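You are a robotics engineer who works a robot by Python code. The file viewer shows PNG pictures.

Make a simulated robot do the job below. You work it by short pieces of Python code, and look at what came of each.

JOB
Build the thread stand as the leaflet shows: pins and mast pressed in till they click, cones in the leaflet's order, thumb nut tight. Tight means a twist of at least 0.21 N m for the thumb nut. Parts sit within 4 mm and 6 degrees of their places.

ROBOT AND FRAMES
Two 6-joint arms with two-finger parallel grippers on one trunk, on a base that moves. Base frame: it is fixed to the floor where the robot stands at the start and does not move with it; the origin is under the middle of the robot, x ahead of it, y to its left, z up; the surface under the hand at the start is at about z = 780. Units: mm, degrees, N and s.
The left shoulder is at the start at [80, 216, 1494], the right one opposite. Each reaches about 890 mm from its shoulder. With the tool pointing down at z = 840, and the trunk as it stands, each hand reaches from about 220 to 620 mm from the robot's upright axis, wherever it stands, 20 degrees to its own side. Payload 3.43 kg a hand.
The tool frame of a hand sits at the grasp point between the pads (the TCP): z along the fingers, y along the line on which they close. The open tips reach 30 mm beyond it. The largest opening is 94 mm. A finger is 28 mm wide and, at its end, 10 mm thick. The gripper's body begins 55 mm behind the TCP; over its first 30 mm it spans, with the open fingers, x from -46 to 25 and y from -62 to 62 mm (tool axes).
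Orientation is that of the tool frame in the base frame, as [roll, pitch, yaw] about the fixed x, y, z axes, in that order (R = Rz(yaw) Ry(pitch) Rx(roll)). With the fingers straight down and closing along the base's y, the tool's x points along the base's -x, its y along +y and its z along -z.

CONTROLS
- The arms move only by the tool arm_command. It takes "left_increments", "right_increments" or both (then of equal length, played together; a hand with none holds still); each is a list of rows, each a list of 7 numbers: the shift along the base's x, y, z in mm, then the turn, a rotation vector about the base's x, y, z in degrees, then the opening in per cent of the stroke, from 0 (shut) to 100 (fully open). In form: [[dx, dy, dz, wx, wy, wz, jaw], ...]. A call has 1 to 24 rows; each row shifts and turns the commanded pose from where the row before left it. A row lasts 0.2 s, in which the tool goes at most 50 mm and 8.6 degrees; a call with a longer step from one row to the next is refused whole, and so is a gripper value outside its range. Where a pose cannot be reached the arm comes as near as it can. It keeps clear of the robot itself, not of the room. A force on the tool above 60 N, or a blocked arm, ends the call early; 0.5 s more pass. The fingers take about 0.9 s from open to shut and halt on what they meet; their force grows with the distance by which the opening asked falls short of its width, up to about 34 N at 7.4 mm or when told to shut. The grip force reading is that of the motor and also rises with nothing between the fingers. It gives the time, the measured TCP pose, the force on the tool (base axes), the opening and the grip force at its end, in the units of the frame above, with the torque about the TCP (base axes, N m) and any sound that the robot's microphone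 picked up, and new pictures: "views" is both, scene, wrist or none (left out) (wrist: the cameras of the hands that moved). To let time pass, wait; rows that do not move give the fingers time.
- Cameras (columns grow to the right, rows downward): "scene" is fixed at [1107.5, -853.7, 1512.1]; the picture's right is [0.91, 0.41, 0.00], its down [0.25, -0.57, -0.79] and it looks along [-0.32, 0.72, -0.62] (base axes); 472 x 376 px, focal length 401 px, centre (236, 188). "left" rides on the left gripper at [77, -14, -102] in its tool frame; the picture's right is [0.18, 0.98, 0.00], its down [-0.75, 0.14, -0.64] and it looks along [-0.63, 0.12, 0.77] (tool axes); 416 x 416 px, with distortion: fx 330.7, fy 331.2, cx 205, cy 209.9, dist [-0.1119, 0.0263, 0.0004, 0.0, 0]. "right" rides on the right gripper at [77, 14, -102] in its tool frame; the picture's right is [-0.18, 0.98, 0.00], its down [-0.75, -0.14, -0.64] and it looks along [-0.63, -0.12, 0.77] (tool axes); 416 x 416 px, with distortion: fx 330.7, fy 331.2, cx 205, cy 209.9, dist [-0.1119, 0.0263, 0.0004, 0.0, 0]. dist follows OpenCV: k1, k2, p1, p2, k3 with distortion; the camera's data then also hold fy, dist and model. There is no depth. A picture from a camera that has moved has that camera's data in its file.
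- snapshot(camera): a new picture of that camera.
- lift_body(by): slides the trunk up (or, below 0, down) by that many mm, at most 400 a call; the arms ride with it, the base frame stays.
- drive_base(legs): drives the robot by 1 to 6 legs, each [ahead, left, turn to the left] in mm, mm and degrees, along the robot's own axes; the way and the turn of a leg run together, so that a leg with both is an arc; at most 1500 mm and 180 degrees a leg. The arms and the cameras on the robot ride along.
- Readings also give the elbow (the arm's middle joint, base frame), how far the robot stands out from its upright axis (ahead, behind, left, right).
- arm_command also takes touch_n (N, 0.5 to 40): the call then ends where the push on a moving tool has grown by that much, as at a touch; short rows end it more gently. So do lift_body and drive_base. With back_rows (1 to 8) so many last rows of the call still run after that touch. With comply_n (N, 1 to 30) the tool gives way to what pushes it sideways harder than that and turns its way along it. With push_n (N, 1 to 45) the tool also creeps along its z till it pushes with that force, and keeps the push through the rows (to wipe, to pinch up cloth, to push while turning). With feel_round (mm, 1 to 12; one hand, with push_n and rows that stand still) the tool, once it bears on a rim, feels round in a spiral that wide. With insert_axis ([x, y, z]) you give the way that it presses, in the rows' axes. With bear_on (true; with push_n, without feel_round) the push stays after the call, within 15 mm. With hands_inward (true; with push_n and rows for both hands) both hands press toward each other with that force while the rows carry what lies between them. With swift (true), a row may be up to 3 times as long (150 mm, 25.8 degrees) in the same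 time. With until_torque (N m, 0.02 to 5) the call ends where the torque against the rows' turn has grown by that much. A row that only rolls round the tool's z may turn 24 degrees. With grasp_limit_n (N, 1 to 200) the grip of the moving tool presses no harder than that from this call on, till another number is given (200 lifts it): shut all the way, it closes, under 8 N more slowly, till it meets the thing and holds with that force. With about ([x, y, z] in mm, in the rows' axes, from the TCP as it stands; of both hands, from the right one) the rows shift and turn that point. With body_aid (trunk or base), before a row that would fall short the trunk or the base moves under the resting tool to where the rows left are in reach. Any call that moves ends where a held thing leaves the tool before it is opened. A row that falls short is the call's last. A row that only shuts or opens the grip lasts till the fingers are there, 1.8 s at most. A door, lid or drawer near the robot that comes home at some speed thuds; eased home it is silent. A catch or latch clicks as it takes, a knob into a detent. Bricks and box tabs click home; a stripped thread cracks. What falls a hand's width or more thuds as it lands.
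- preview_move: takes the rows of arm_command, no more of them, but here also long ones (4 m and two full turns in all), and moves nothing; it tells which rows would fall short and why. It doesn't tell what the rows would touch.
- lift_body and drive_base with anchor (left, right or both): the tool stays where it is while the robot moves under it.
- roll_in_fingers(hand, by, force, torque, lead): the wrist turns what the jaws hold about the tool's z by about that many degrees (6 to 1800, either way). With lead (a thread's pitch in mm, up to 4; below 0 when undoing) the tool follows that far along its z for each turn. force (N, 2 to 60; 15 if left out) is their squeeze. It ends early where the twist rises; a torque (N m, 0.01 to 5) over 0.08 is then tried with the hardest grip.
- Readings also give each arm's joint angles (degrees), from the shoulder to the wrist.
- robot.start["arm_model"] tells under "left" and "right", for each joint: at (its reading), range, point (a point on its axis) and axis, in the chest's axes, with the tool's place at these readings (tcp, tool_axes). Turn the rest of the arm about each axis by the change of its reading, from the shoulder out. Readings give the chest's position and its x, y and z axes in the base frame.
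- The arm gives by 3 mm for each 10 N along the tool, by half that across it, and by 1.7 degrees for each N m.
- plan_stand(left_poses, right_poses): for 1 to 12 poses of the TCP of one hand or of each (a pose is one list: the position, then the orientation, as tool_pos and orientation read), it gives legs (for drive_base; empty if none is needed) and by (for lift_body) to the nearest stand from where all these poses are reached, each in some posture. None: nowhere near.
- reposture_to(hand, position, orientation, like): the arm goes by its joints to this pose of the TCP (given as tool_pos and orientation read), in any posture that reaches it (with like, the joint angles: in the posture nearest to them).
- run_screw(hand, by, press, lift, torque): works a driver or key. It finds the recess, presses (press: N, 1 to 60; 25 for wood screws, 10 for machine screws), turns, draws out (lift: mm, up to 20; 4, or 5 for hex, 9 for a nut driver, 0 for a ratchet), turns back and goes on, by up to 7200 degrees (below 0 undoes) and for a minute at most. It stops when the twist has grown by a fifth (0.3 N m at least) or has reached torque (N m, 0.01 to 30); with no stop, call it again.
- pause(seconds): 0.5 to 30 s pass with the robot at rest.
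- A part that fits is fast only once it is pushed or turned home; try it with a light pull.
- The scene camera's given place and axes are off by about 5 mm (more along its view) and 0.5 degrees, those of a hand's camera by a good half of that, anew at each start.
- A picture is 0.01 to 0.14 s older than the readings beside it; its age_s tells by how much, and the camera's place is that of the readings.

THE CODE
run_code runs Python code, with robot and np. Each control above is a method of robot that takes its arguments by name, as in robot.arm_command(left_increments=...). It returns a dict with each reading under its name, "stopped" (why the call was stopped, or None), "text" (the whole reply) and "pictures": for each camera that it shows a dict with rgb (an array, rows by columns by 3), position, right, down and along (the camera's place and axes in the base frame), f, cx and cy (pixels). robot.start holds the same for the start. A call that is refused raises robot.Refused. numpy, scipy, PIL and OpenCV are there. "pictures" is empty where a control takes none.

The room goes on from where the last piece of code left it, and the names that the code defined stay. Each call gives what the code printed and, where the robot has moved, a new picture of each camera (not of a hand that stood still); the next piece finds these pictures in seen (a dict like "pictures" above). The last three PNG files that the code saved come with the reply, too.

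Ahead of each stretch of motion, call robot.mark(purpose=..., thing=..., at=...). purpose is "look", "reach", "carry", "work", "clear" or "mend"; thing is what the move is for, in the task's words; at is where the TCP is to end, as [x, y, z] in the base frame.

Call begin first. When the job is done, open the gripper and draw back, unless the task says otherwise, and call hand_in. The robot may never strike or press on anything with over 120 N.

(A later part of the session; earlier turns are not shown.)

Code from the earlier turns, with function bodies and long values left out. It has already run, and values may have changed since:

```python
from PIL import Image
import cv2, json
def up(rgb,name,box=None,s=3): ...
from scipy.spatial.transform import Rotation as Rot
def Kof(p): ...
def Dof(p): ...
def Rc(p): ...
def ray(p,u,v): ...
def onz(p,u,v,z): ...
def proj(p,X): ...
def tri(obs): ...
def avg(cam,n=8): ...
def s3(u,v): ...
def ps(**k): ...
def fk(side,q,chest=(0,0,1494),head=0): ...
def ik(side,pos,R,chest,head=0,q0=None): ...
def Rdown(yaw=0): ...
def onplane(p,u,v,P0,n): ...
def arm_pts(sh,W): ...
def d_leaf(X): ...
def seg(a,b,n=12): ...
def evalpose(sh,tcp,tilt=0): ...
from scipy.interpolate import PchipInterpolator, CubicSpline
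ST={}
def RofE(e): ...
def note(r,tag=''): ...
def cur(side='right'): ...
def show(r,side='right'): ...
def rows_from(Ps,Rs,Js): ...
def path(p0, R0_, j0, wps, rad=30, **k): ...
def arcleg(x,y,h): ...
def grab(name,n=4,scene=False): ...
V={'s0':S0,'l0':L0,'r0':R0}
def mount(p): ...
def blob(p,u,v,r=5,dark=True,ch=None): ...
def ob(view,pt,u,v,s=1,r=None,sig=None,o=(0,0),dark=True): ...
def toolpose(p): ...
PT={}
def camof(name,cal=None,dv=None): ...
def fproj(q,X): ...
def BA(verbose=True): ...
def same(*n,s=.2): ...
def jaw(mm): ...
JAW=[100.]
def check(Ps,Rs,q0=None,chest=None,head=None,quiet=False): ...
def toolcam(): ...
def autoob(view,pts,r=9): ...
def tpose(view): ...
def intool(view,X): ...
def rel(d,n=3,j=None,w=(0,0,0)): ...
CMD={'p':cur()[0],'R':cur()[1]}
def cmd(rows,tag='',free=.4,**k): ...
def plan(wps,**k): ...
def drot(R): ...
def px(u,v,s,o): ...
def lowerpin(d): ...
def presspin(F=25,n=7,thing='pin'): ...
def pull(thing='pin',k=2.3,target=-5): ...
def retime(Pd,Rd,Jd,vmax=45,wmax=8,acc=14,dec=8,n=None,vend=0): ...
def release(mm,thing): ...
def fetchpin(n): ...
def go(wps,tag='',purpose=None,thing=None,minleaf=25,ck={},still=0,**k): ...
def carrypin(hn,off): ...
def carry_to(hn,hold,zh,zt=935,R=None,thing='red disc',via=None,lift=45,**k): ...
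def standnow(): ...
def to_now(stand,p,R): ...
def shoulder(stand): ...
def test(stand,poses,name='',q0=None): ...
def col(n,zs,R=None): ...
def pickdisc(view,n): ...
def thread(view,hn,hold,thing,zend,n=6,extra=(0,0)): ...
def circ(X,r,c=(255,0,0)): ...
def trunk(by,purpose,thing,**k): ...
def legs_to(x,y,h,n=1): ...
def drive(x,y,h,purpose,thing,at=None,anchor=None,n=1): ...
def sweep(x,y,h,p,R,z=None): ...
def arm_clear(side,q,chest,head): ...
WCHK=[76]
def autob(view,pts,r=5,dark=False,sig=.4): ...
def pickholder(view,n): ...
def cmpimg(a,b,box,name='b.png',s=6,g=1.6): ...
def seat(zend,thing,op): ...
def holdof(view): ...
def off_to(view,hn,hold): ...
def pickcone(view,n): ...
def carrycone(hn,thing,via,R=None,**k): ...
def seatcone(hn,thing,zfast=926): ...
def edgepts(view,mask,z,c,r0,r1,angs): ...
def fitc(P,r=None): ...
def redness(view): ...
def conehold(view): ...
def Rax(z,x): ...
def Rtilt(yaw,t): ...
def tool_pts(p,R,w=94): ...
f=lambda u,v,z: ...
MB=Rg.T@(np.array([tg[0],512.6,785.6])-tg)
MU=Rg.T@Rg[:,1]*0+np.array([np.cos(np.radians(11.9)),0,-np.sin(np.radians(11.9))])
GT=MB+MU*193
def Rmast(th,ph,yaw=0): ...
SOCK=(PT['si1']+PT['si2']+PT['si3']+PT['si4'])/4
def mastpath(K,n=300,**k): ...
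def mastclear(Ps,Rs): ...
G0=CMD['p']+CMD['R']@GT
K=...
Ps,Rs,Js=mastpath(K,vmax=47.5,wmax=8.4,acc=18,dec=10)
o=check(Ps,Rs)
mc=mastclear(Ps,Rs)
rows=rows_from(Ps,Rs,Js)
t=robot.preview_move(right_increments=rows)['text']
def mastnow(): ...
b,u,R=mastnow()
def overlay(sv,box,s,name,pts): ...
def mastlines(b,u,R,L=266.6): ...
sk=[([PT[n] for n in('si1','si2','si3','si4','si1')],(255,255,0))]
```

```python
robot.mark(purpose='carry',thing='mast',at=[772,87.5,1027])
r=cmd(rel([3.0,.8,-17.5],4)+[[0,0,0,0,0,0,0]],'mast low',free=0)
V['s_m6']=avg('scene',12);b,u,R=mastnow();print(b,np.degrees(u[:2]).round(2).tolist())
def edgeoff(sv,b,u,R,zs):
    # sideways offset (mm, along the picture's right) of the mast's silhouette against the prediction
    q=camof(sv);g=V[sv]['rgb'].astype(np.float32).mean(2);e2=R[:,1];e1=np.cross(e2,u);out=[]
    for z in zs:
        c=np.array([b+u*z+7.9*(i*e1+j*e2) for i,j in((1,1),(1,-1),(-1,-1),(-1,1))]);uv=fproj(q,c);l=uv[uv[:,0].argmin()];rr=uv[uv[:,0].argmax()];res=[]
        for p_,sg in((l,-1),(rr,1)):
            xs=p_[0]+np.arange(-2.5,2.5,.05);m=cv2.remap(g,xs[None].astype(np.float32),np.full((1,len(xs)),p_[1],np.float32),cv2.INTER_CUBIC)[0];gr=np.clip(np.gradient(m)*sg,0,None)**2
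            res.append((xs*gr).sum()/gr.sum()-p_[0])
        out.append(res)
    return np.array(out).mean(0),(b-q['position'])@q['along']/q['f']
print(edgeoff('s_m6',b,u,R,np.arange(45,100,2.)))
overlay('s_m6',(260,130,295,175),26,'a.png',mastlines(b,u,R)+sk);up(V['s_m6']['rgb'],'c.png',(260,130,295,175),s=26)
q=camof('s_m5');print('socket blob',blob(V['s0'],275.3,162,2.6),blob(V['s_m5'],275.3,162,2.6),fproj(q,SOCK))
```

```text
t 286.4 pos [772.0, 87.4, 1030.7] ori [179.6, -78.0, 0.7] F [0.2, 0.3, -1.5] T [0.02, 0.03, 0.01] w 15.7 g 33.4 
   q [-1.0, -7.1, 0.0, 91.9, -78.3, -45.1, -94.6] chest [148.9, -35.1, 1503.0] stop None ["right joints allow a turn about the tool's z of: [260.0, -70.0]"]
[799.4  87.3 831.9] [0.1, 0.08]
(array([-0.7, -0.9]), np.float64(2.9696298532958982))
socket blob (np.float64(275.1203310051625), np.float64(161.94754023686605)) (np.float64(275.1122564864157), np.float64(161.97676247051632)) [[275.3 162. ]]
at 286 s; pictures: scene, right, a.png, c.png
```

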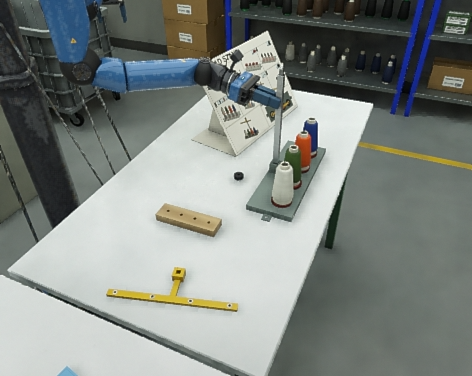

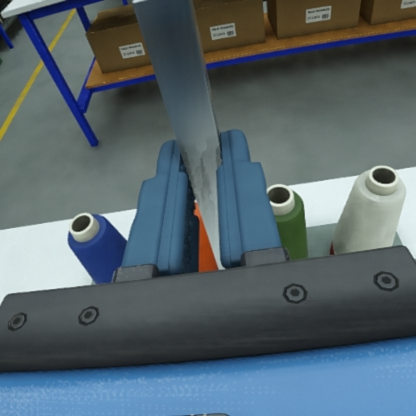

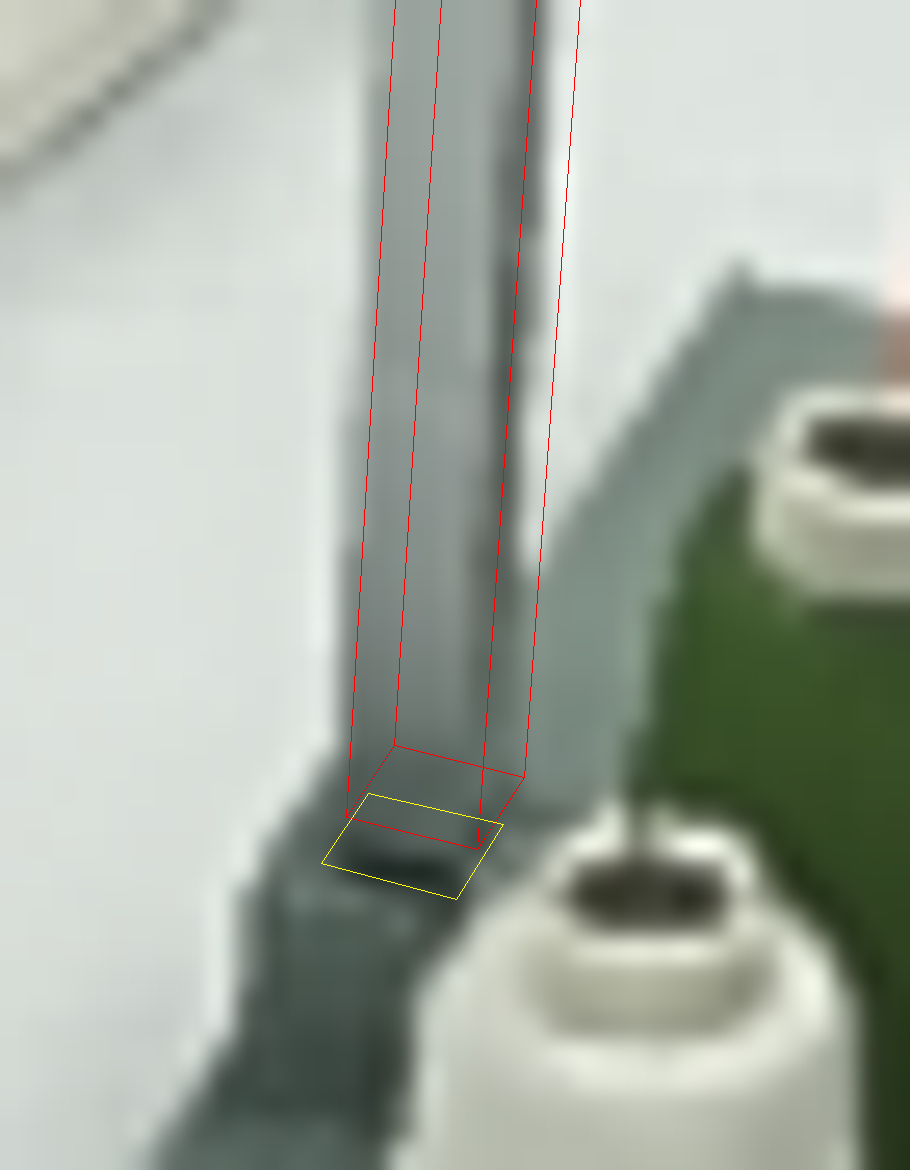

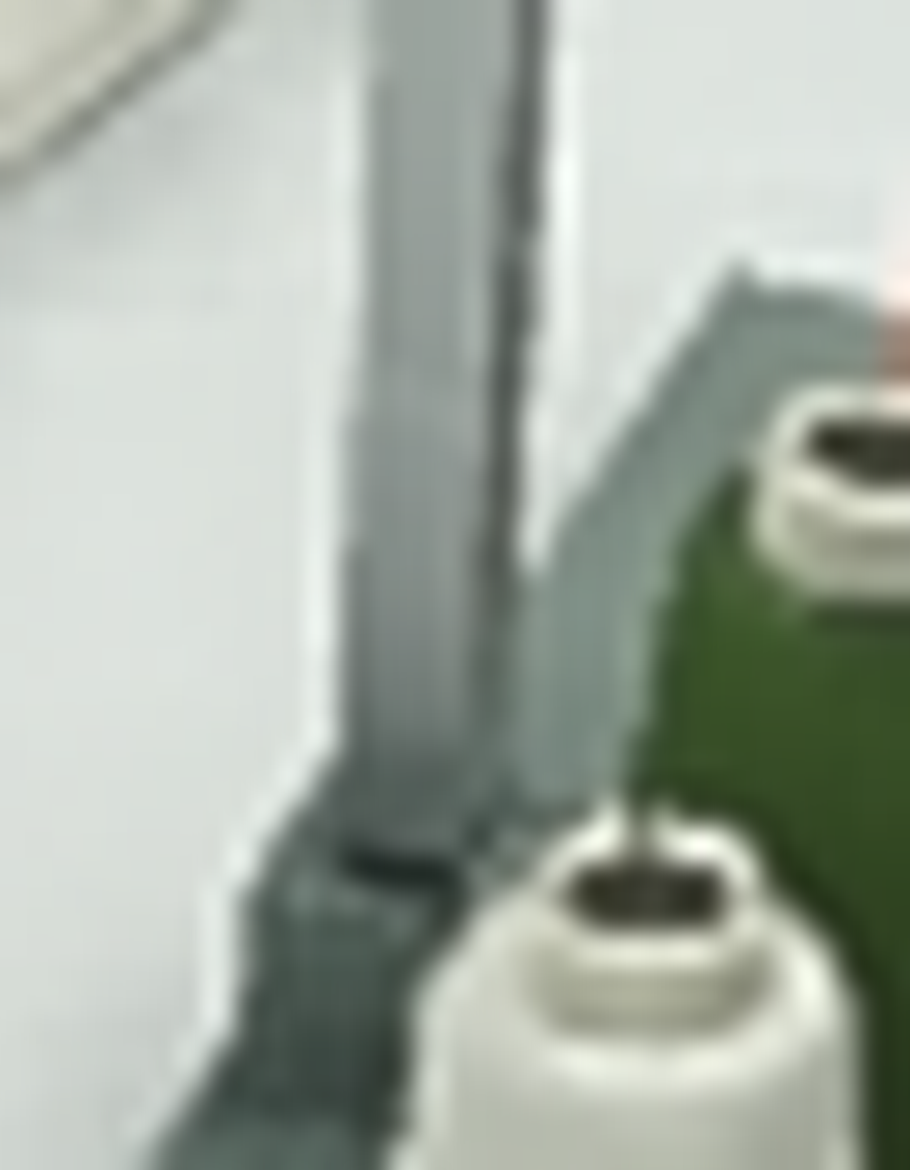

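```python
import inspect
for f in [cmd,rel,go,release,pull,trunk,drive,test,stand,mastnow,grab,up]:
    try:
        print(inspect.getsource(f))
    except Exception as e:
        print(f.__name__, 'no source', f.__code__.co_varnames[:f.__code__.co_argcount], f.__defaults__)
print(ST.keys())
print(CMD, JAW)
print(mastnow())
```

```text
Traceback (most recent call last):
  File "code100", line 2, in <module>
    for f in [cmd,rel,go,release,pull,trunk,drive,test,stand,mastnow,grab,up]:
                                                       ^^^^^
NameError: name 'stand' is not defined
at 286 s; pictures: none, as the robot has not moved
```

```python
import types
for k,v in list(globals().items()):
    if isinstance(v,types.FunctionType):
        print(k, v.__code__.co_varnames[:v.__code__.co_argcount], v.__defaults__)
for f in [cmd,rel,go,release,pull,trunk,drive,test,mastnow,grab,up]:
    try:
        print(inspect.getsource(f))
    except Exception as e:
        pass
print(ST.keys())
print(CMD, JAW)
print(mastnow())
```

```text
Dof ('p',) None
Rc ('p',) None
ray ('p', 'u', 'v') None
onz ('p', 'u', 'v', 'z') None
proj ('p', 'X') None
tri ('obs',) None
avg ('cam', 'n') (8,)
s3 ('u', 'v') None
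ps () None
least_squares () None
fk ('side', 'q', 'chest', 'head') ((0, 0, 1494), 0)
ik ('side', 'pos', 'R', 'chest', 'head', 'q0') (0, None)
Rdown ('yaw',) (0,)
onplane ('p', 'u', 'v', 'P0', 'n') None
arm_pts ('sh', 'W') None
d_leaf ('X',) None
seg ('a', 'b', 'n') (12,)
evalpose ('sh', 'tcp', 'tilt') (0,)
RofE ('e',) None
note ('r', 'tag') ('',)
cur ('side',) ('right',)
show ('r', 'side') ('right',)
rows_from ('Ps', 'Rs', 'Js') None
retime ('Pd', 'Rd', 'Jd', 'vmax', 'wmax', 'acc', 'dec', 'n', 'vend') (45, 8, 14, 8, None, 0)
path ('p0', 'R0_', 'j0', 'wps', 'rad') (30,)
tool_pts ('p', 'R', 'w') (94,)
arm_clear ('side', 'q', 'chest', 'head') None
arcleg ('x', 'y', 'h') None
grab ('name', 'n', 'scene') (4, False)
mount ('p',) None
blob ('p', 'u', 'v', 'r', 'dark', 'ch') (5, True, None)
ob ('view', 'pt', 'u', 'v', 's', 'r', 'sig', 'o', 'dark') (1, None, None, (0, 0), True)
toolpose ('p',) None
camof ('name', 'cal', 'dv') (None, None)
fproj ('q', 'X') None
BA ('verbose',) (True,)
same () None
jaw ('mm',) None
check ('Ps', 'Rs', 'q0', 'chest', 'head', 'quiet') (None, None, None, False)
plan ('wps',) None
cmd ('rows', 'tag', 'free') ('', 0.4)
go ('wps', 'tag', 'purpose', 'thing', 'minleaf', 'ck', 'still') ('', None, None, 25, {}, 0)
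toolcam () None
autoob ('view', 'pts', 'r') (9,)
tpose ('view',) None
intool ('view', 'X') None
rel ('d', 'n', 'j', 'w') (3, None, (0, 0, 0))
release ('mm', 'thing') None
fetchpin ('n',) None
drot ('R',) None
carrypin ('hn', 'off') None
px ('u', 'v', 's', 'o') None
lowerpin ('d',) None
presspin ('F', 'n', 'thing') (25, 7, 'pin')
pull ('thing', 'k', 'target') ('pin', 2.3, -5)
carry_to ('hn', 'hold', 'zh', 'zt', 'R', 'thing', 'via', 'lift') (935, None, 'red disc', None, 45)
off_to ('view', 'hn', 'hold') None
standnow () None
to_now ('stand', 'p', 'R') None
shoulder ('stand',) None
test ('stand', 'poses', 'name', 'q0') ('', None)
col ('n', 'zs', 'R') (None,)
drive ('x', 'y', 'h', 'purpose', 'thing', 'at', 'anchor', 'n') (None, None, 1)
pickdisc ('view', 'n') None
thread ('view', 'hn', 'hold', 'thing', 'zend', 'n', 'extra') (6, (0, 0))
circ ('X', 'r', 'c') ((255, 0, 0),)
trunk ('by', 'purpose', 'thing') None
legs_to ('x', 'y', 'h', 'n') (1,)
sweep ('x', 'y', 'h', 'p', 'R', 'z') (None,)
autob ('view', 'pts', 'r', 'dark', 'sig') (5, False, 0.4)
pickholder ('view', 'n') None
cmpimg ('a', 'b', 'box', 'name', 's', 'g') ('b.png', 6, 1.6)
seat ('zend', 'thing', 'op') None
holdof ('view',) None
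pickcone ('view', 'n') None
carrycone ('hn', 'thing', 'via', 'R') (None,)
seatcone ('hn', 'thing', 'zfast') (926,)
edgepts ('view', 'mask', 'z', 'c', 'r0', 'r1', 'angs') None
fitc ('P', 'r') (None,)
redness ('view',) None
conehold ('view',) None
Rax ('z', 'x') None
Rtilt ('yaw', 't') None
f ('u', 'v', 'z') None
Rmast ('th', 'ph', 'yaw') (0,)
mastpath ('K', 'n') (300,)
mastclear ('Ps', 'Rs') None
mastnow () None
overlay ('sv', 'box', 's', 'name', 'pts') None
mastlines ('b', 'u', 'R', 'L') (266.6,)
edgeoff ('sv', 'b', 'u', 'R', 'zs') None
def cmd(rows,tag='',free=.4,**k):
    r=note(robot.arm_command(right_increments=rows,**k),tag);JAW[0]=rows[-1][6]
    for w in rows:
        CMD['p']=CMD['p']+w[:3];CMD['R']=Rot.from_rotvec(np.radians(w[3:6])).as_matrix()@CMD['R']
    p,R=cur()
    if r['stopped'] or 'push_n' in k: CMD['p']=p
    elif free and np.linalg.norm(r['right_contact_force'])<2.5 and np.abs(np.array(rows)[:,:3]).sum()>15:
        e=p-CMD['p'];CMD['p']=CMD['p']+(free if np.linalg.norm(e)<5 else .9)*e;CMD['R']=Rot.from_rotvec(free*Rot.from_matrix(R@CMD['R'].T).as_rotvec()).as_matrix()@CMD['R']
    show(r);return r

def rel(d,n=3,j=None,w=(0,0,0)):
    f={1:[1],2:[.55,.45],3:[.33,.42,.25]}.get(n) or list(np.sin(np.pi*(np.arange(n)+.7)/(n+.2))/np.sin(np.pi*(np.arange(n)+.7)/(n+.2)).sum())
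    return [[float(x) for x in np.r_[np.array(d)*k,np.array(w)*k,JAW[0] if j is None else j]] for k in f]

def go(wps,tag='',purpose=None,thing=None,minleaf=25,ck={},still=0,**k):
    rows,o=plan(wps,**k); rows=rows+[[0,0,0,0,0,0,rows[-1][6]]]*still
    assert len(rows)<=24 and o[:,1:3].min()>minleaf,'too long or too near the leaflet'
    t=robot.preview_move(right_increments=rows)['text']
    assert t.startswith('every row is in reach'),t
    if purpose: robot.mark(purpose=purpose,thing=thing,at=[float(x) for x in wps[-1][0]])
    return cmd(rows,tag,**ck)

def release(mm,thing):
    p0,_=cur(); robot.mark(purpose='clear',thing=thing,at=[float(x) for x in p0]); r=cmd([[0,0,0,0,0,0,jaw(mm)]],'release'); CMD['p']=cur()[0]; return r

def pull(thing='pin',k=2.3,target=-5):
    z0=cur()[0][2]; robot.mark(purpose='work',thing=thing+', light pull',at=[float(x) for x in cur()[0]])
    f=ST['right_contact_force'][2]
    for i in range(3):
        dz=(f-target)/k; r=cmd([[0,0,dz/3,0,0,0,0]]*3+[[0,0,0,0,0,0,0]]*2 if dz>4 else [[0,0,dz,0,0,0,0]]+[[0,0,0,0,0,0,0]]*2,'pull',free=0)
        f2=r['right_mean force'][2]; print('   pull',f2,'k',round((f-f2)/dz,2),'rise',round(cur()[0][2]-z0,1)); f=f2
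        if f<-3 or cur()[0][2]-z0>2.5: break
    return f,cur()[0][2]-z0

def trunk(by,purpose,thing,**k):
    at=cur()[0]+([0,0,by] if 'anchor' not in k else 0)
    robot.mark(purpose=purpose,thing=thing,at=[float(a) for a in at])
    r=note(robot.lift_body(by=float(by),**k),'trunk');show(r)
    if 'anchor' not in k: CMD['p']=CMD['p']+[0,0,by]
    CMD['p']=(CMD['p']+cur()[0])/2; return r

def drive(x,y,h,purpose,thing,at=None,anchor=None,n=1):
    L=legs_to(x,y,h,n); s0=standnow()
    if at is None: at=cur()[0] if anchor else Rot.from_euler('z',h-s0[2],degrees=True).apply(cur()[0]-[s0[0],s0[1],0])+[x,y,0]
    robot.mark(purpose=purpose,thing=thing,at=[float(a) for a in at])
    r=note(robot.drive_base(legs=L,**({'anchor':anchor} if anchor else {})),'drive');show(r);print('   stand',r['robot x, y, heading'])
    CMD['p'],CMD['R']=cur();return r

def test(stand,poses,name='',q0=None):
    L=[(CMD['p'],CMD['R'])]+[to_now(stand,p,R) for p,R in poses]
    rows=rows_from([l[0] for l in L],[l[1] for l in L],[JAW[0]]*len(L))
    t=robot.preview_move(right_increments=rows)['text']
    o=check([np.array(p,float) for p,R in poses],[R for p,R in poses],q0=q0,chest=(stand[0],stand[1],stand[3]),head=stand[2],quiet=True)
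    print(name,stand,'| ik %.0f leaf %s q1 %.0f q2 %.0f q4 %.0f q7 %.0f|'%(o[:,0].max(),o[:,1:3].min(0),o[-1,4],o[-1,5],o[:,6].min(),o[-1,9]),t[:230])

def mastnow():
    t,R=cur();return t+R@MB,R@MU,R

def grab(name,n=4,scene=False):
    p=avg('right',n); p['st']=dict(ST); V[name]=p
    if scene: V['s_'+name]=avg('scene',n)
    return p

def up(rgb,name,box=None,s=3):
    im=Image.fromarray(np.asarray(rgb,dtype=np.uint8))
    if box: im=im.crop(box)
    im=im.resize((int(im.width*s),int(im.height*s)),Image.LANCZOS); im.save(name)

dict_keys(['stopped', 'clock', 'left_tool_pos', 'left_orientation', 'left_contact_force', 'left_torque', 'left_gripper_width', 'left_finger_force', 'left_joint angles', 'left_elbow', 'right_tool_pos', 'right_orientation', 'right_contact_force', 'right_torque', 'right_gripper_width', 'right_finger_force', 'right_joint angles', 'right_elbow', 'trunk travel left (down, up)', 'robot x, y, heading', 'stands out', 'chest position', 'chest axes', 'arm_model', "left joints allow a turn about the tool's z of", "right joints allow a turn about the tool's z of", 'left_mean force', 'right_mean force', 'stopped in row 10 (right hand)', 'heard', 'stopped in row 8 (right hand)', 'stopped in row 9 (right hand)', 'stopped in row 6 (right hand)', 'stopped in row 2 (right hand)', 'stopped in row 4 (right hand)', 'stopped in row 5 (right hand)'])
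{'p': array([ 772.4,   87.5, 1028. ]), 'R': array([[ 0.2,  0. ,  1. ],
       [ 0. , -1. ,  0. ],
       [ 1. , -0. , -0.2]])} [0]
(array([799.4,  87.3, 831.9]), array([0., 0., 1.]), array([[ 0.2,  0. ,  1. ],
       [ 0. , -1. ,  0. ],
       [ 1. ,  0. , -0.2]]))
at 286 s; pictures: none, as the robot has not moved
```

```python
grab('m_pre',4,scene=True)
sv=V['s_m_pre']
q=proj(sv,np.array([797.1,87.0,824.8])); print(q)
u,v=q[0],q[1]
up(sv['rgb'],'a.png',(int(u-40),int(v-110),int(u+40),int(v+25)),7)
up(V['m_pre']['rgb'],'b.png',None,2)
print(cur(), ST['right_contact_force'])
```

```text
[[269.5 164.6]]
Traceback (most recent call last):
  File "code102", line 4, in <module>
    u,v=q[0],q[1]
             ~^^^
IndexError: index 1 is out of bounds for axis 0 with size 1
at 286 s; pictures: none, as the robot has not moved
```

```python
u,v=q[0]
up(sv['rgb'],'a.png',(int(u-50),int(v-110),int(u+50),int(v+35)),6)
up(V['m_pre']['rgb'],'b.png',None,2)
print(cur(), ST['right_contact_force'])
```

```text
(array([ 772. ,   87.4, 1030.7]), array([[ 0.2,  0. ,  1. ],
       [ 0. , -1. ,  0. ],
       [ 1. ,  0. , -0.2]])) [0.2, 0.3, -1.5]
at 286 s; pictures: a.png, b.png
```

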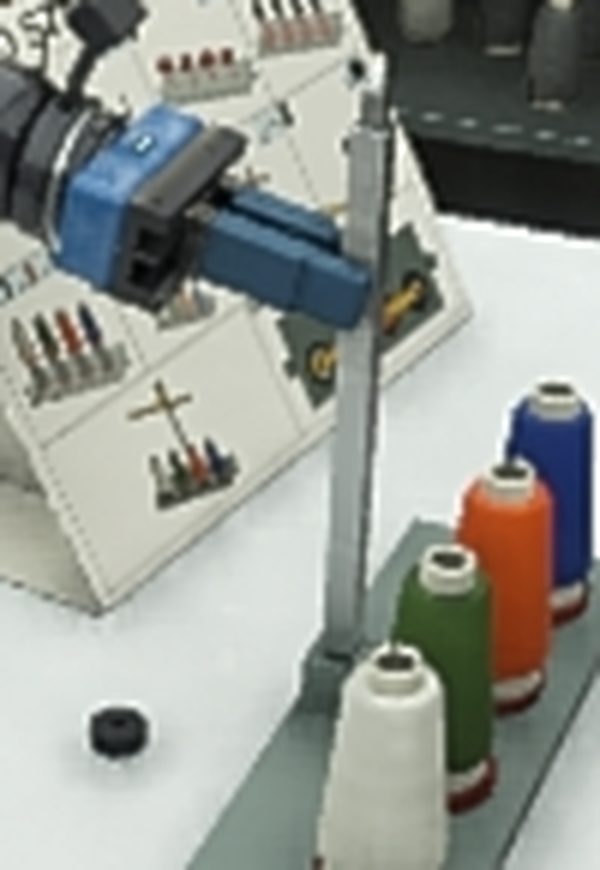

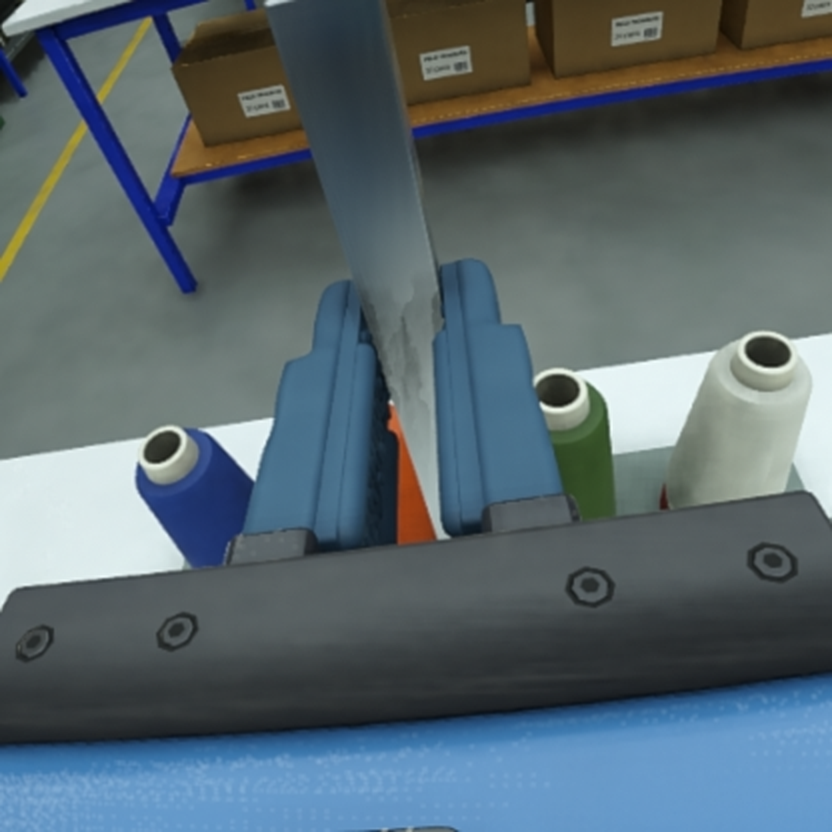

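```python
robot.mark(purpose='carry',thing='mast',at=[772.0,87.4,996.0])
r=cmd([[0,0,-3,0,0,0,0]]*4+[[0,0,-4,0,0,0,0]]*5,'lower mast',free=0,touch_n=5)
print(r['text'][:600])
print(mastnow()[0])
grab('m_in',4,scene=True)
up(V['s_m_in']['rgb'],'a.png',(int(u-30),int(v-30),int(u+30),int(v+25)),12)
```

```text
t 288.7 pos [770.3, 88.5, 998.9] ori [179.0, -78.2, 1.4] F [0.0, -1.7, 0.8] T [-0.1, 0.0, -0.02] w 15.7 g 33.9 
   q [-1.2, -5.6, 0.0, 84.4, -84.4, -44.4, -86.3] chest [149.1, -34.1, 1503.4] stop None ["right joints allow a turn about the tool's z of: [250.0, -80.0]"]
clock: 288.7
left_tool_pos: [-140.8, 567.7, 1031.6]
left_orientation: [179.9, 11.8, -63.3]
left_contact_force: [-0.3, -0.3, 0.1]
left_torque: [-0.01, 0.01, 0.02]
left_gripper_width: 94.1
left_finger_force: 0.0
left_joint angles: [71.9, 8.0, 0.0, 103.5, 0.0, -99.6, 0.0]
left_elbow: [15.3, 251.1, 1150.0]
right_tool_pos: [770.3, 88.5, 998.9]
right_orientation: [179.0, -78.2, 1.4]
right_contact_force: [0.0, -1.7, 0.8]
right_torque: [-0.1, 0.0, -0.02]
right_gripper_width: 15.7
right_finger_force: 33.9
right_joint angles: [-1.2, -5.6, 0.0, 84.4, -84.4, -44.4, -86.3]
right_elbow: [357.9, -133.2, 1135
[798.4  88.  800.2]
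at 289 s; pictures: scene, right, a.png
```

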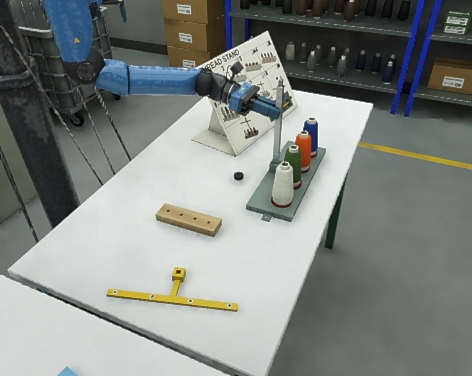

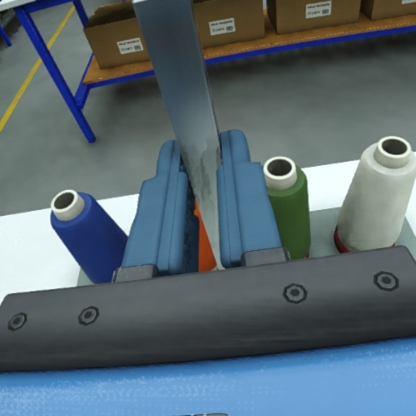

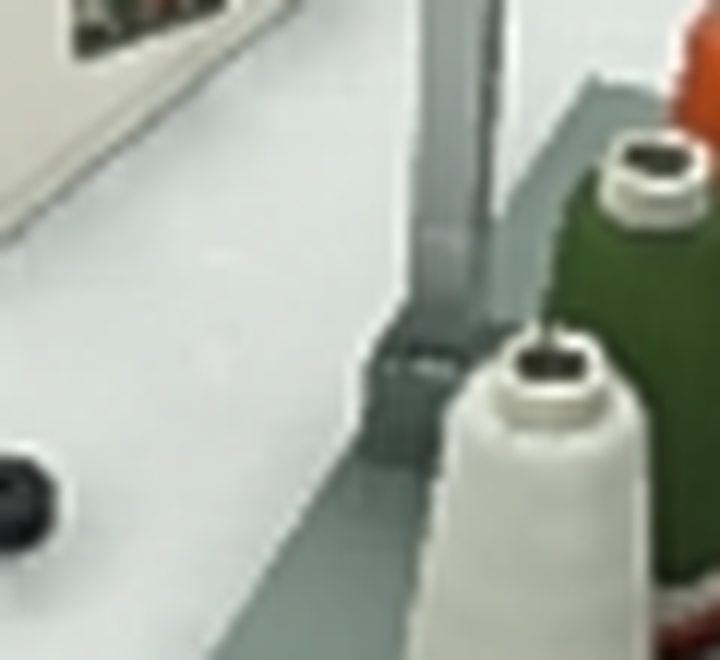

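```python
robot.mark(purpose='work',thing='mast',at=[770.5,88.0,993.0])
r=cmd([[0,0,-2.5,0,0,0,0]]*9,'press mast',free=0,touch_n=24)
print([l for l in r['text'].split('\n') if 'heard' in l or 'stop' in l])
print(mastnow()[0])
```

```text
t 290.6 pos [770.0, 88.0, 996.5] ori [179.9, -79.6, 0.0] F [-2.6, -1.7, 0.6] T [-0.05, -0.4, -0.03] w 15.7 g 33.7 
   q [-1.3, -5.3, 0.0, 82.6, -87.8, -44.9, -82.6] chest [149.2, -35.3, 1503.7] stop stopped in row 7 (right hand): the force on the tool changed by as much as was asked; the commanded pose now lies on the row's line, as far along as the tool got ["right joints allow a turn about the tool's z of: [250.0, -80.0]", 'heard: snap', "stopped in row 7 (right hand): the force on the tool changed by as much as was asked; the commanded pose now lies on the row's line, as far along as the tool got"]
['heard: snap', "stopped in row 7 (right hand): the force on the tool changed by as much as was asked; the commanded pose now lies on the row's line, as far along as the tool got"]
[802.9  87.9 798.5]
at 291 s; pictures: scene
```

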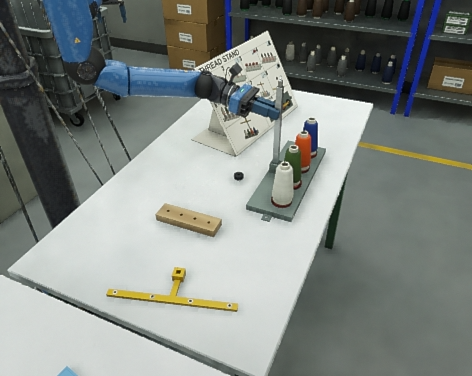

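```python
z0=cur()[0][2]
robot.mark(purpose='work',thing='mast, light pull',at=[float(x) for x in cur()[0]])
r=cmd([[0,0,1.4,0,0,0,0]]*3+[[0,0,0,0,0,0,0]]*2,'pull',free=0)
print(r['right_mean force'], cur()[0][2]-z0, [l for l in r['text'].split('\n') if 'heard' in l])
```

```text
t 291.7 pos [770.2, 87.8, 997.0] ori [-180.0, -78.4, 0.3] F [-1.5, 0.6, -7.4] T [-0.02, -0.21, 0.01] w 15.7 g 34.1 
   q [-1.1, -5.9, 0.0, 84.3, -85.3, -44.3, -85.1] chest [150.3, -34.3, 1503.1] stop None ["right joints allow a turn about the tool's z of: [250.0, -80.0]"]
[-0.5, 0.19, -7.03] 0.5 []
at 292 s; pictures: scene
```

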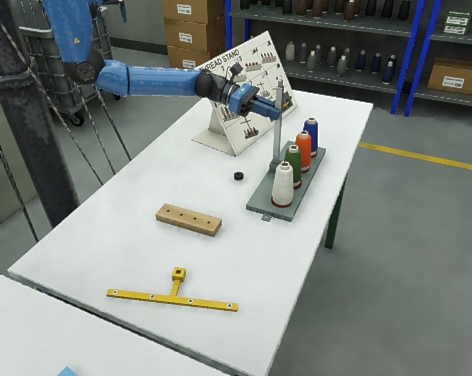

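```python
print(standnow(), PT['hub'], PT['nut'],[PT[k] for k in ['e1','e2','e3','e4']])
print([ (j['at'],j['range']) for j in robot.start['arm_model']['right']['joints']] if 'joints' in robot.start['arm_model']['right'] else robot.start['arm_model']['right'])
```

```text
(150.3, -34.3, 44.5, 1503.1) [ 733.3 -370.   795.7] [703.5  25.7 793. ] [array([ 629. , -469.2,  784.5]), array([ 711. , -445.3,  784.5]), array([ 792.6, -420.7,  784.5]), array([ 874. , -396.5,  784.5])]
{'at': [10.96, 3.17, 0.0, 108.8, 0.0, -111.98, -10.95], 'range': [[-107.0, 107.0], [-66.0, 124.0], [0.0, 0.0], [2.0, 147.0], [-164.0, 164.0], [-115.0, 115.0], [-172.0, 172.0]], 'point': [[79.6, -215.6, 102.1], [79.6, -215.6, 0.2], [85.6, -216.7, -108.3], [135.7, -226.4, -359.6], [241.8, -247.0, -355.9], [438.4, -285.1, -275.0], [438.4, -285.1, -345.0]], 'axis': [[0.0002, 0.0, -1.0], [-0.1901, -0.9818, 0.0], [0.0, 0.0, 0.0], [-0.1901, -0.9818, 0.0], [0.9103, -0.1763, 0.3744], [-0.1901, -0.9818, -0.0001], [0.0002, 0.0, -1.0]], 'slides': [False, False, False, False, False, False, False], 'tcp': [438.4, -285.1, -480.0], 'tool_axes': [[-1.0, 0.0002, -0.0002], [0.0002, 1.0, 0.0], [0.0002, 0.0, -1.0]]}
at 292 s; pictures: none, as the robot has not moved
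```

```python
def stand_for(sx,sy,rx=150):
    h=np.degrees(np.arcsin((sx-rx)/np.hypot(80,216))-np.arctan2(80,216)); hr=np.radians(h)
    return (rx,round(sy-(80*np.sin(hr)-216*np.cos(hr)),1),round(h,1),1503)
q0=[0,0,0,100,0,-100,0]
Rg=Rdown(-73)
for s in [(318,-227),(325,-225),(322,-235),(310,-215),(330,-240)]:
    st=stand_for(*s); print('---',s,st,'d hub %.0f nut %.0f sock %.0f'%tuple(np.hypot(a[0]-s[0],a[1]-s[1]) for a in [PT['hub'],PT['nut'],(797,87)]))
    for nm,poses in [('hub',[((733,-370,1000),Rdown(-20)),((733,-370,880),Rg),((733,-370,811),Rg)]),
                     ('top',[((733,-200,1000),Rdown(0)),((797,87,1145),Rdown(0)),((797,87,1092),Rdown(0))]),
                     ('nut',[((704,26,1000),Rdown(0)),((704,26,880),Rdown(0)),((704,26,811),Rdown(0))])]:
        o=check([np.array(p,float) for p,R in poses],[R for p,R in poses],q0=q0,chest=(st[0],st[1],st[3]),head=st[2],quiet=True)
        print(nm,'ik %.1f'%o[:,0].max(),'leaf',o[:,1:3].min(0),'q',o[1,4:],o[2,4:])
```

```text
--- (318, -227) (150, np.float64(-69.4), np.float64(26.5), 1503) d hub 439 nut 461 sock 573
hub ik 0.0 leaf [391.6 418.3] q [ 45.5  15.   67.6  -0.  -82.6  54. ] [ 45.5  20.9  45.4  -0.  -66.3  54. ]
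top ik 0.0 leaf [247.9 239.8] q [  -6.7   41.4   72.3    0.  -113.8   33.2] [  -6.7   39.1   66.7    0.  -105.9   33.2]
nut ik 0.0 leaf [110.   78.3] q [ -6.7  19.3  61.3   0.  -80.6  33.2] [ -6.7  27.3  34.6   0.  -61.9  33.2]
--- (325, -225) (150, np.float64(-75.2), np.float64(29.1), 1503) d hub 433 nut 454 sock 566
hub ik 0.0 leaf [388.2 418.3] q [ 48.7  13.9  69.2  -0.  -83.   53.4] [ 48.7  19.4  47.6  -0.  -67.1  53.4]
top ik 0.0 leaf [246.1 239.8] q [  -4.3   40.2   74.5    0.  -114.8   33.4] [  -4.3   37.8   69.1    0.  -107.    33.4]
nut ik 0.0 leaf [110.   78.3] q [ -4.4  17.9  63.4   0.  -81.3  33.5] [ -4.4  25.1  38.4   0.  -63.5  33.5]
--- (322, -235) (150, np.float64(-81.8), np.float64(28.0), 1503) d hub 433 nut 462 sock 574
hub ik 0.0 leaf [395.4 418.3] q [ 46.2  13.8  69.3  -0.  -83.1  54.8] [ 46.2  19.3  47.8  -0.  -67.1  54.8]
top ik 0.0 leaf [250.8 239.8] q [  -6.1   41.6   72.     0.  -113.6   34.1] [  -6.1   39.3   66.4    0.  -105.7   34.1]
nut ik 0.0 leaf [110.   78.3] q [ -6.3  19.5  61.    0.  -80.5  34.3] [ -6.3  27.7  34.    0.  -61.6  34.3]
--- (310, -215) (150, np.float64(-49.3), np.float64(23.7), 1503) d hub 451 nut 461 sock 573
hub ik 0.0 leaf [386.7 418.3] q [ 43.8  17.1  64.5  -0.  -81.6  52.9] [ 43.8  23.9  40.4  -0.  -64.3  52.9]
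top ik 0.0 leaf [244.1 239.8] q [  -8.1   41.4   72.3    0.  -113.7   31.8] [  -8.1   39.2   66.7    0.  -105.9   31.8]
nut ik 0.0 leaf [110.   78.3] q [ -7.7  19.3  61.3   0.  -80.6  31.4] [ -7.7  27.4  34.5   0.  -61.9  31.4]
--- (330, -240) (150, np.float64(-96.3), np.float64(31.1), 1503) d hub 424 nut 458 sock 570
hub ik 0.0 leaf [396.3 418.3] q [ 49.   12.1  71.6  -0.  -83.7  55.1] [ 49.   17.2  51.   -0.  -68.3  55.1]
top ik 0.0 leaf [251.8 239.8] q [  -3.9   40.9   73.2    0.  -114.2   35. ] [  -3.9   38.6   67.7    0.  -106.3   35. ]
nut ik 0.0 leaf [110.   78.3] q [ -4.3  18.7  62.1   0.  -80.9  35.4] [ -4.3  26.4  36.2   0.  -62.6  35.4]
at 292 s; pictures: none, as the robot has not moved
```

```python
MASTG=cur()
release(46,'mast')
Rret=Rot.from_euler('y',16,degrees=True).as_matrix()@CMD['R']
print(Rret)
WCHK[0]=46
r=go([((752,86,1012),None,None,15),((728,72,1078),Rret,None)],'retreat','clear','mast',still=1)
grab('top1',6,scene=True)
up(V['top1']['rgb'],'a.png',None,2.2)
sv=V['s_top1'];u,v=proj(sv,np.array([797.1,87.0,1075]))[0]
up(sv['rgb'],'b.png',(int(u-30),int(v-25),int(u+30),int(v+30)),12)
```

```text
t 293.5 pos [771.5, 88.0, 997.7] ori [-180.0, -78.4, 0.3] F [0.0, -1.1, -0.3] T [0.0, -0.02, 0.02] w 45.5 g 0.0 
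   q [-1.1, -5.9, 0.0, 84.2, -85.3, -44.3, -85.1] chest [150.4, -34.0, 1503.7] stop None ["right joints allow a turn about the tool's z of: [250.0, -80.0]"]
[[ 0.5  0.   0.9]
 [ 0.  -1.   0. ]
 [ 0.9 -0.  -0.5]]
rows 7 ikerr 0.0 leaf arm/tool [48.3 74.6] elbow z 1140 qmin [  -3.5  -12.5   84.2  -84.7  -60.3 -125.4] qmax [ -1.2  -5.8 114.8 -47.4 -44.1 -85.7]
t 295.2 pos [728.1, 71.7, 1078.8] ori [-179.7, -62.3, 0.5] F [0.2, 0.0, 0.2] T [-0.02, 0.02, 0.0] w 45.5 g 0.0 
   q [-2.1, -12.4, 0.0, 115.0, -47.1, -60.1, -125.8] chest [150.1, -34.2, 1503.7] stop None ["right joints allow a turn about the tool's z of: [290.0, -40.0]"]
at 295 s; pictures: scene, right, a.png, b.png
```

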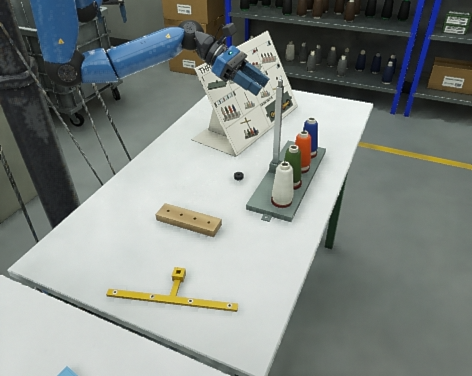

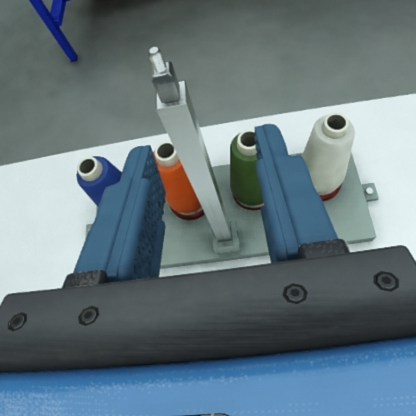

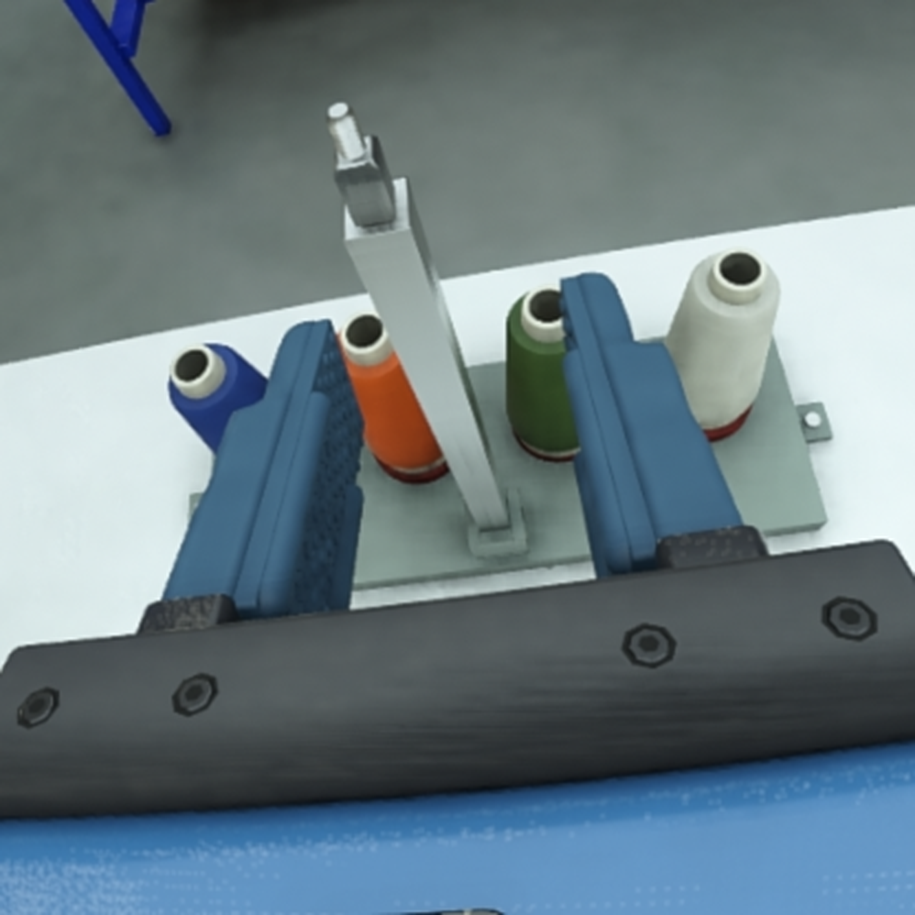

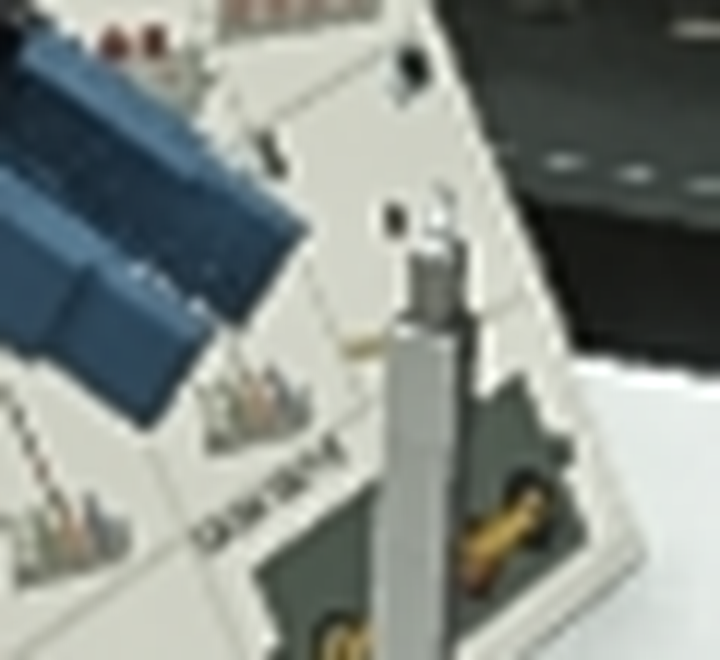

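```python
up(V['top1']['rgb'],'a.png',(135,35,205,125),11)
up(V['top1']['rgb'],'b.png',(195,205,255,265),12)
```

```text
at 295 s; pictures: a.png, b.png
```

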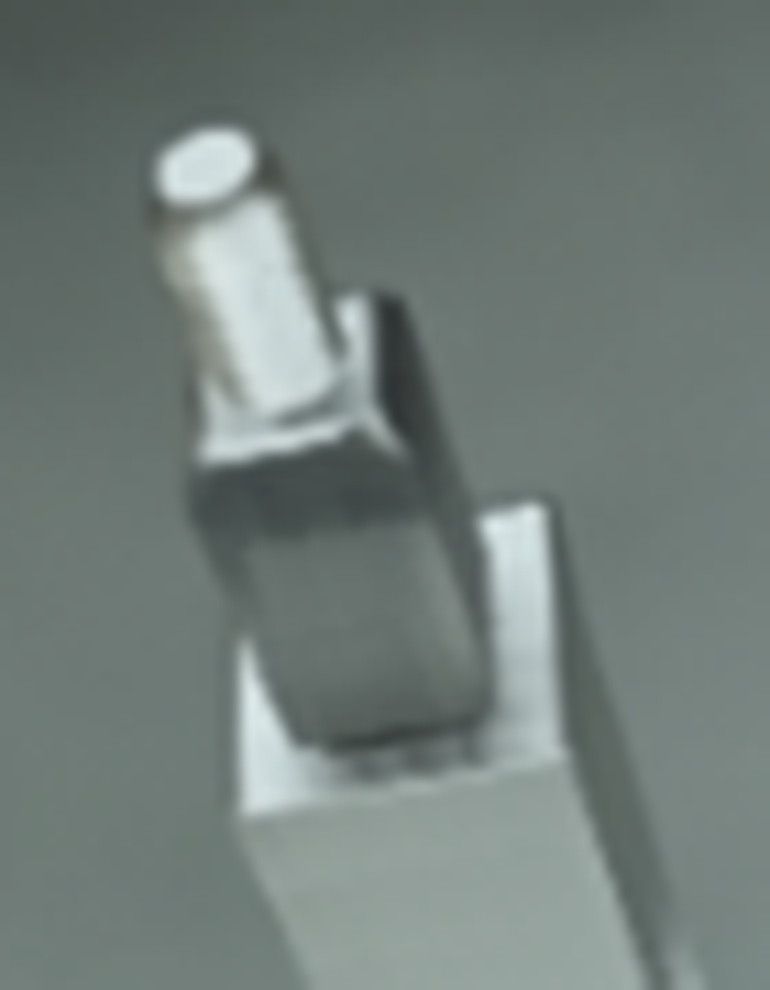

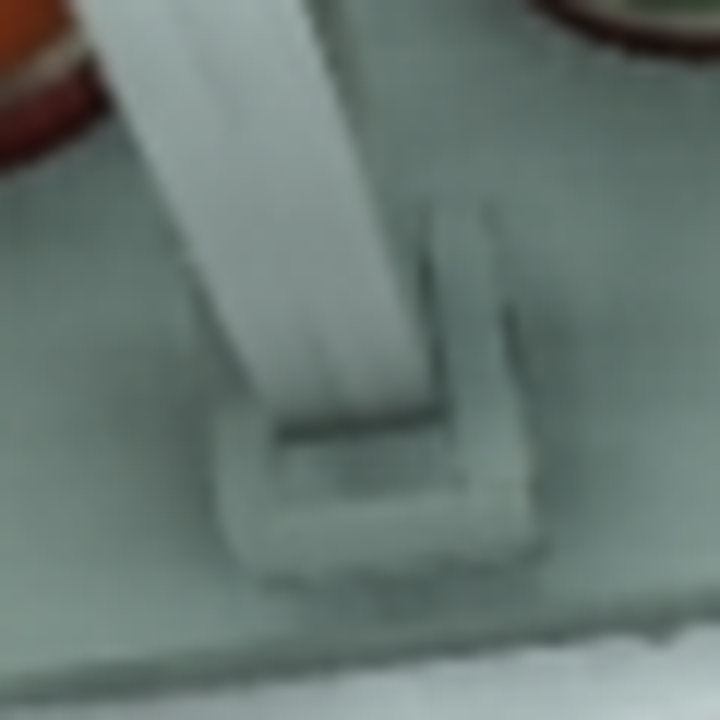

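```python
c=camof('top1');o=(135,35)
for z in [1061,1063,1065,1067]:
    A,B,C=[onz(c,*px(u,v,11,o),z) for u,v in [(240,818),(564,760),(544,499)]]
    print(z,'centre',(A+C)/2,'AB %.1f BC %.1f'%(np.linalg.norm(A-B),np.linalg.norm(B-C)),'yaw %.1f %.1f'%(np.degrees(np.arctan2(*(A-B)[[1,0]]))-90,np.degrees(np.arctan2(*(C-B)[[1,0]]))))
    cx=((A+C)/2)[0]
    print('    stud top',onplane(c,*px(206,166,11,o),np.array([cx,0,0]),np.array([1.,0,0])))
    T=[px(u,v,11,o) for u,v in [(203,464),(372,423),(366,293)]]
    mid=onplane(c,*((np.array(T[0])+T[2])/2),np.array([cx,0,0]),np.array([1.,0,0]))
    TT=[onz(c,*t,mid[2]) for t in T];print('    tenon top',mid,np.linalg.norm(TT[0]-TT[1]),np.linalg.norm(TT[2]-TT[1]))
    print('    tenon base',onz(c,*px(298,750,11,o),z),onz(c,*px(492,718,11,o),z))
print('socket',[onz(c,*px(u,v,12,(195,205)),824.8) for u,v in [(272,443),(448,420),(430,255)]])
print('scene',MASTG[0]+MASTG[1]@MB)
sv=camof('s_top1');u,v=proj(V['s_top1'],np.array([797.1,87.0,1075]))[0];o2=(int(u-30),int(v-25))
for nm,(a,b) in dict(stud=(441,195),sh=(435,318)).items():
    print(nm,onplane(sv,*px(a,b,12,o2),np.array([0,87.5,0]),np.array([0,1.,0])))
```

```text
1061 centre [ 803.3   89.4 1061. ] AB 16.0 BC 16.8 yaw -0.2 0.7
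    stud top [ 803.3   89.4 1091.5]
    tenon top [ 803.3   89.5 1079.4] 7.746267970677385 8.055234588266218
    tenon base [ 798.5   94.3 1061. ] [ 798.2   84.7 1061. ]
1063 centre [ 801.4   88.9 1063. ] AB 15.8 BC 16.5 yaw -0.2 0.7
    stud top [ 801.4   88.9 1093.1]
    tenon top [ 801.4   89.  1081.2] 7.630779437079843 7.9351396943244055
    tenon base [ 796.6   93.8 1063. ] [ 796.4   84.2 1063. ]
1065 centre [ 799.5   88.4 1065. ] AB 15.5 BC 16.3 yaw -0.2 0.7
    stud top [ 799.5   88.4 1094.6]
    tenon top [ 799.5   88.5 1082.9] 7.515290903482257 7.8150448003827035
    tenon base [ 794.8   93.2 1065. ] [ 794.6   83.8 1065. ]
1067 centre [ 797.6   87.9 1067. ] AB 15.3 BC 16.0 yaw -0.2 0.7
    stud top [ 797.6   87.9 1096.2]
    tenon top [ 797.6   88.1 1084.6] 7.399802369884749 7.69494990644089
    tenon base [ 793.    92.7 1067. ] [ 792.8   83.4 1067. ]
socket [array([791.4,  97.2, 824.8]), array([791.5,  79.8, 824.8]), array([808.6,  79.8, 824.8])]
scene [799.   88.  798.4]
stud [ 796.    87.5 1093.3]
sh [ 796.3   87.5 1065.4]
at 295 s; pictures: none, as the robot has not moved
```

```python
MT=np.array([798.8,88.2]); ZSH=1065.; ZSTUD=1094.6
st=(150,-69,26.5,1503)
Rz_=Rot.from_euler('z',26.5-44.5,degrees=True).as_matrix()
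pa=Rz_@(CMD['p']-[150,-34,0])+[150,-69,0]; Ra=Rz_@CMD['R']; print(pa,Rot.from_matrix(Ra).as_euler('xyz',degrees=True))
for mid in [Rdown(90),Rdown(45),Rdown(-135)]:
    test(st,[(pa,Ra),((720,-250,1020),mid),((733,-370,880),Rg),((733,-370,811),Rg)],'hub')
test(st,[(pa,Ra),((720,-250,1020),Rdown(60)),((733,-370,880),Rg),((733,-370,811),Rg),((733,-370,880),Rg),((830,-150,1080),Rdown(-30)),((799,88,1138),Rdown(0)),((799,88,1096),Rdown(0))],'top')
test(st,[(pa,Ra),((720,-100,1020),Rdown(60)),((704,26,900),Rdown(0)),((704,26,811),Rdown(0))],'nut')
```

```text
[ 732.5 -146.9 1078.3] [-179.7  -62.2  -17.6]
hub (150, -69, 26.5, 1503) | ik 0 leaf [247.7 239.5] q1 46 q2 21 q4 45 q7 54| every row is in reach
hub (150, -69, 26.5, 1503) | ik 0 leaf [247.7 239.5] q1 46 q2 21 q4 45 q7 54| every row is in reach
hub (150, -69, 26.5, 1503) | ik 173 leaf [247.7 239.5] q1 52 q2 23 q4 39 q7 -140| right hand would fall short: row 2, 3, 4 (row 2: joint 6 at its end (1 is at the shoulder); short by 80.0 mm and 58.0 degrees; another posture of the arm reaches the last pose; with body_aid the robot looks for a place from which 
top (150, -69, 26.5, 1503) | ik 0 leaf [247.7 239.5] q1 -7 q2 40 q4 45 q7 33| every row is in reach
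nut (150, -69, 26.5, 1503) | ik 0 leaf [110.  73.] q1 -7 q2 27 q4 35 q7 33| every row is in reach
at 295 s; pictures: scene
```

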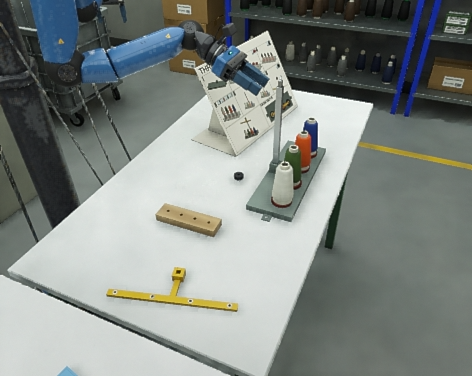

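```python
Rg=Rdown(106.5)
test(st,[(pa,Ra),((733,-370,880),Rg),((733,-370,811),Rg),((733,-370,880),Rg),((830,-150,1080),Rdown(160)),((854,88,1138),Rdown(180.5)),((799,88,1138),Rdown(180.5)),((799,88,1096),Rdown(180.5)),((799,88,1130),Rdown(180.5)),((720,30,1050),Rdown(140)),((704,26,811),Rdown(130))],'all')
r=drive(150,-69,26.5,'reach','guide arm')
print(shoulder(standnow()))
rows,o=plan([((735,-330,950),Rdown(112),jaw(50),60),((733.3,-370,872),Rg,None)])
print(len(rows), robot.preview_move(right_increments=rows)['text'])
```

```text
all (150, -69, 26.5, 1503) | ik 0 leaf [110.   97.9] q1 -7 q2 27 q4 35 q7 -97| every row is in reach
t 297.1 pos [734.9, -139.8, 1077.4] ori [-179.6, -62.1, -17.0] F [-0.4, -0.6, -0.3] T [0.01, 0.02, -0.01] w 45.5 g 0.1 
   q [-2.1, -12.4, 0.0, 114.9, -47.2, -60.1, -125.7] chest [152.5, -68.9, 1502.5] stop None []
   stand [152.8, -68.0, 27.4]
[ 322.4 -223.7 1502.5]
rows 16 ikerr 0.0 leaf arm/tool [243.5 235.1] elbow z 1138 qmin [  -2.2  -12.7   66.6  -47.2  -95.5 -128.9] qmax [  47.    14.7  115.3   -0.   -60.2 -125.6]
16 every row is in reach
at 297 s; pictures: scene, right, left
```

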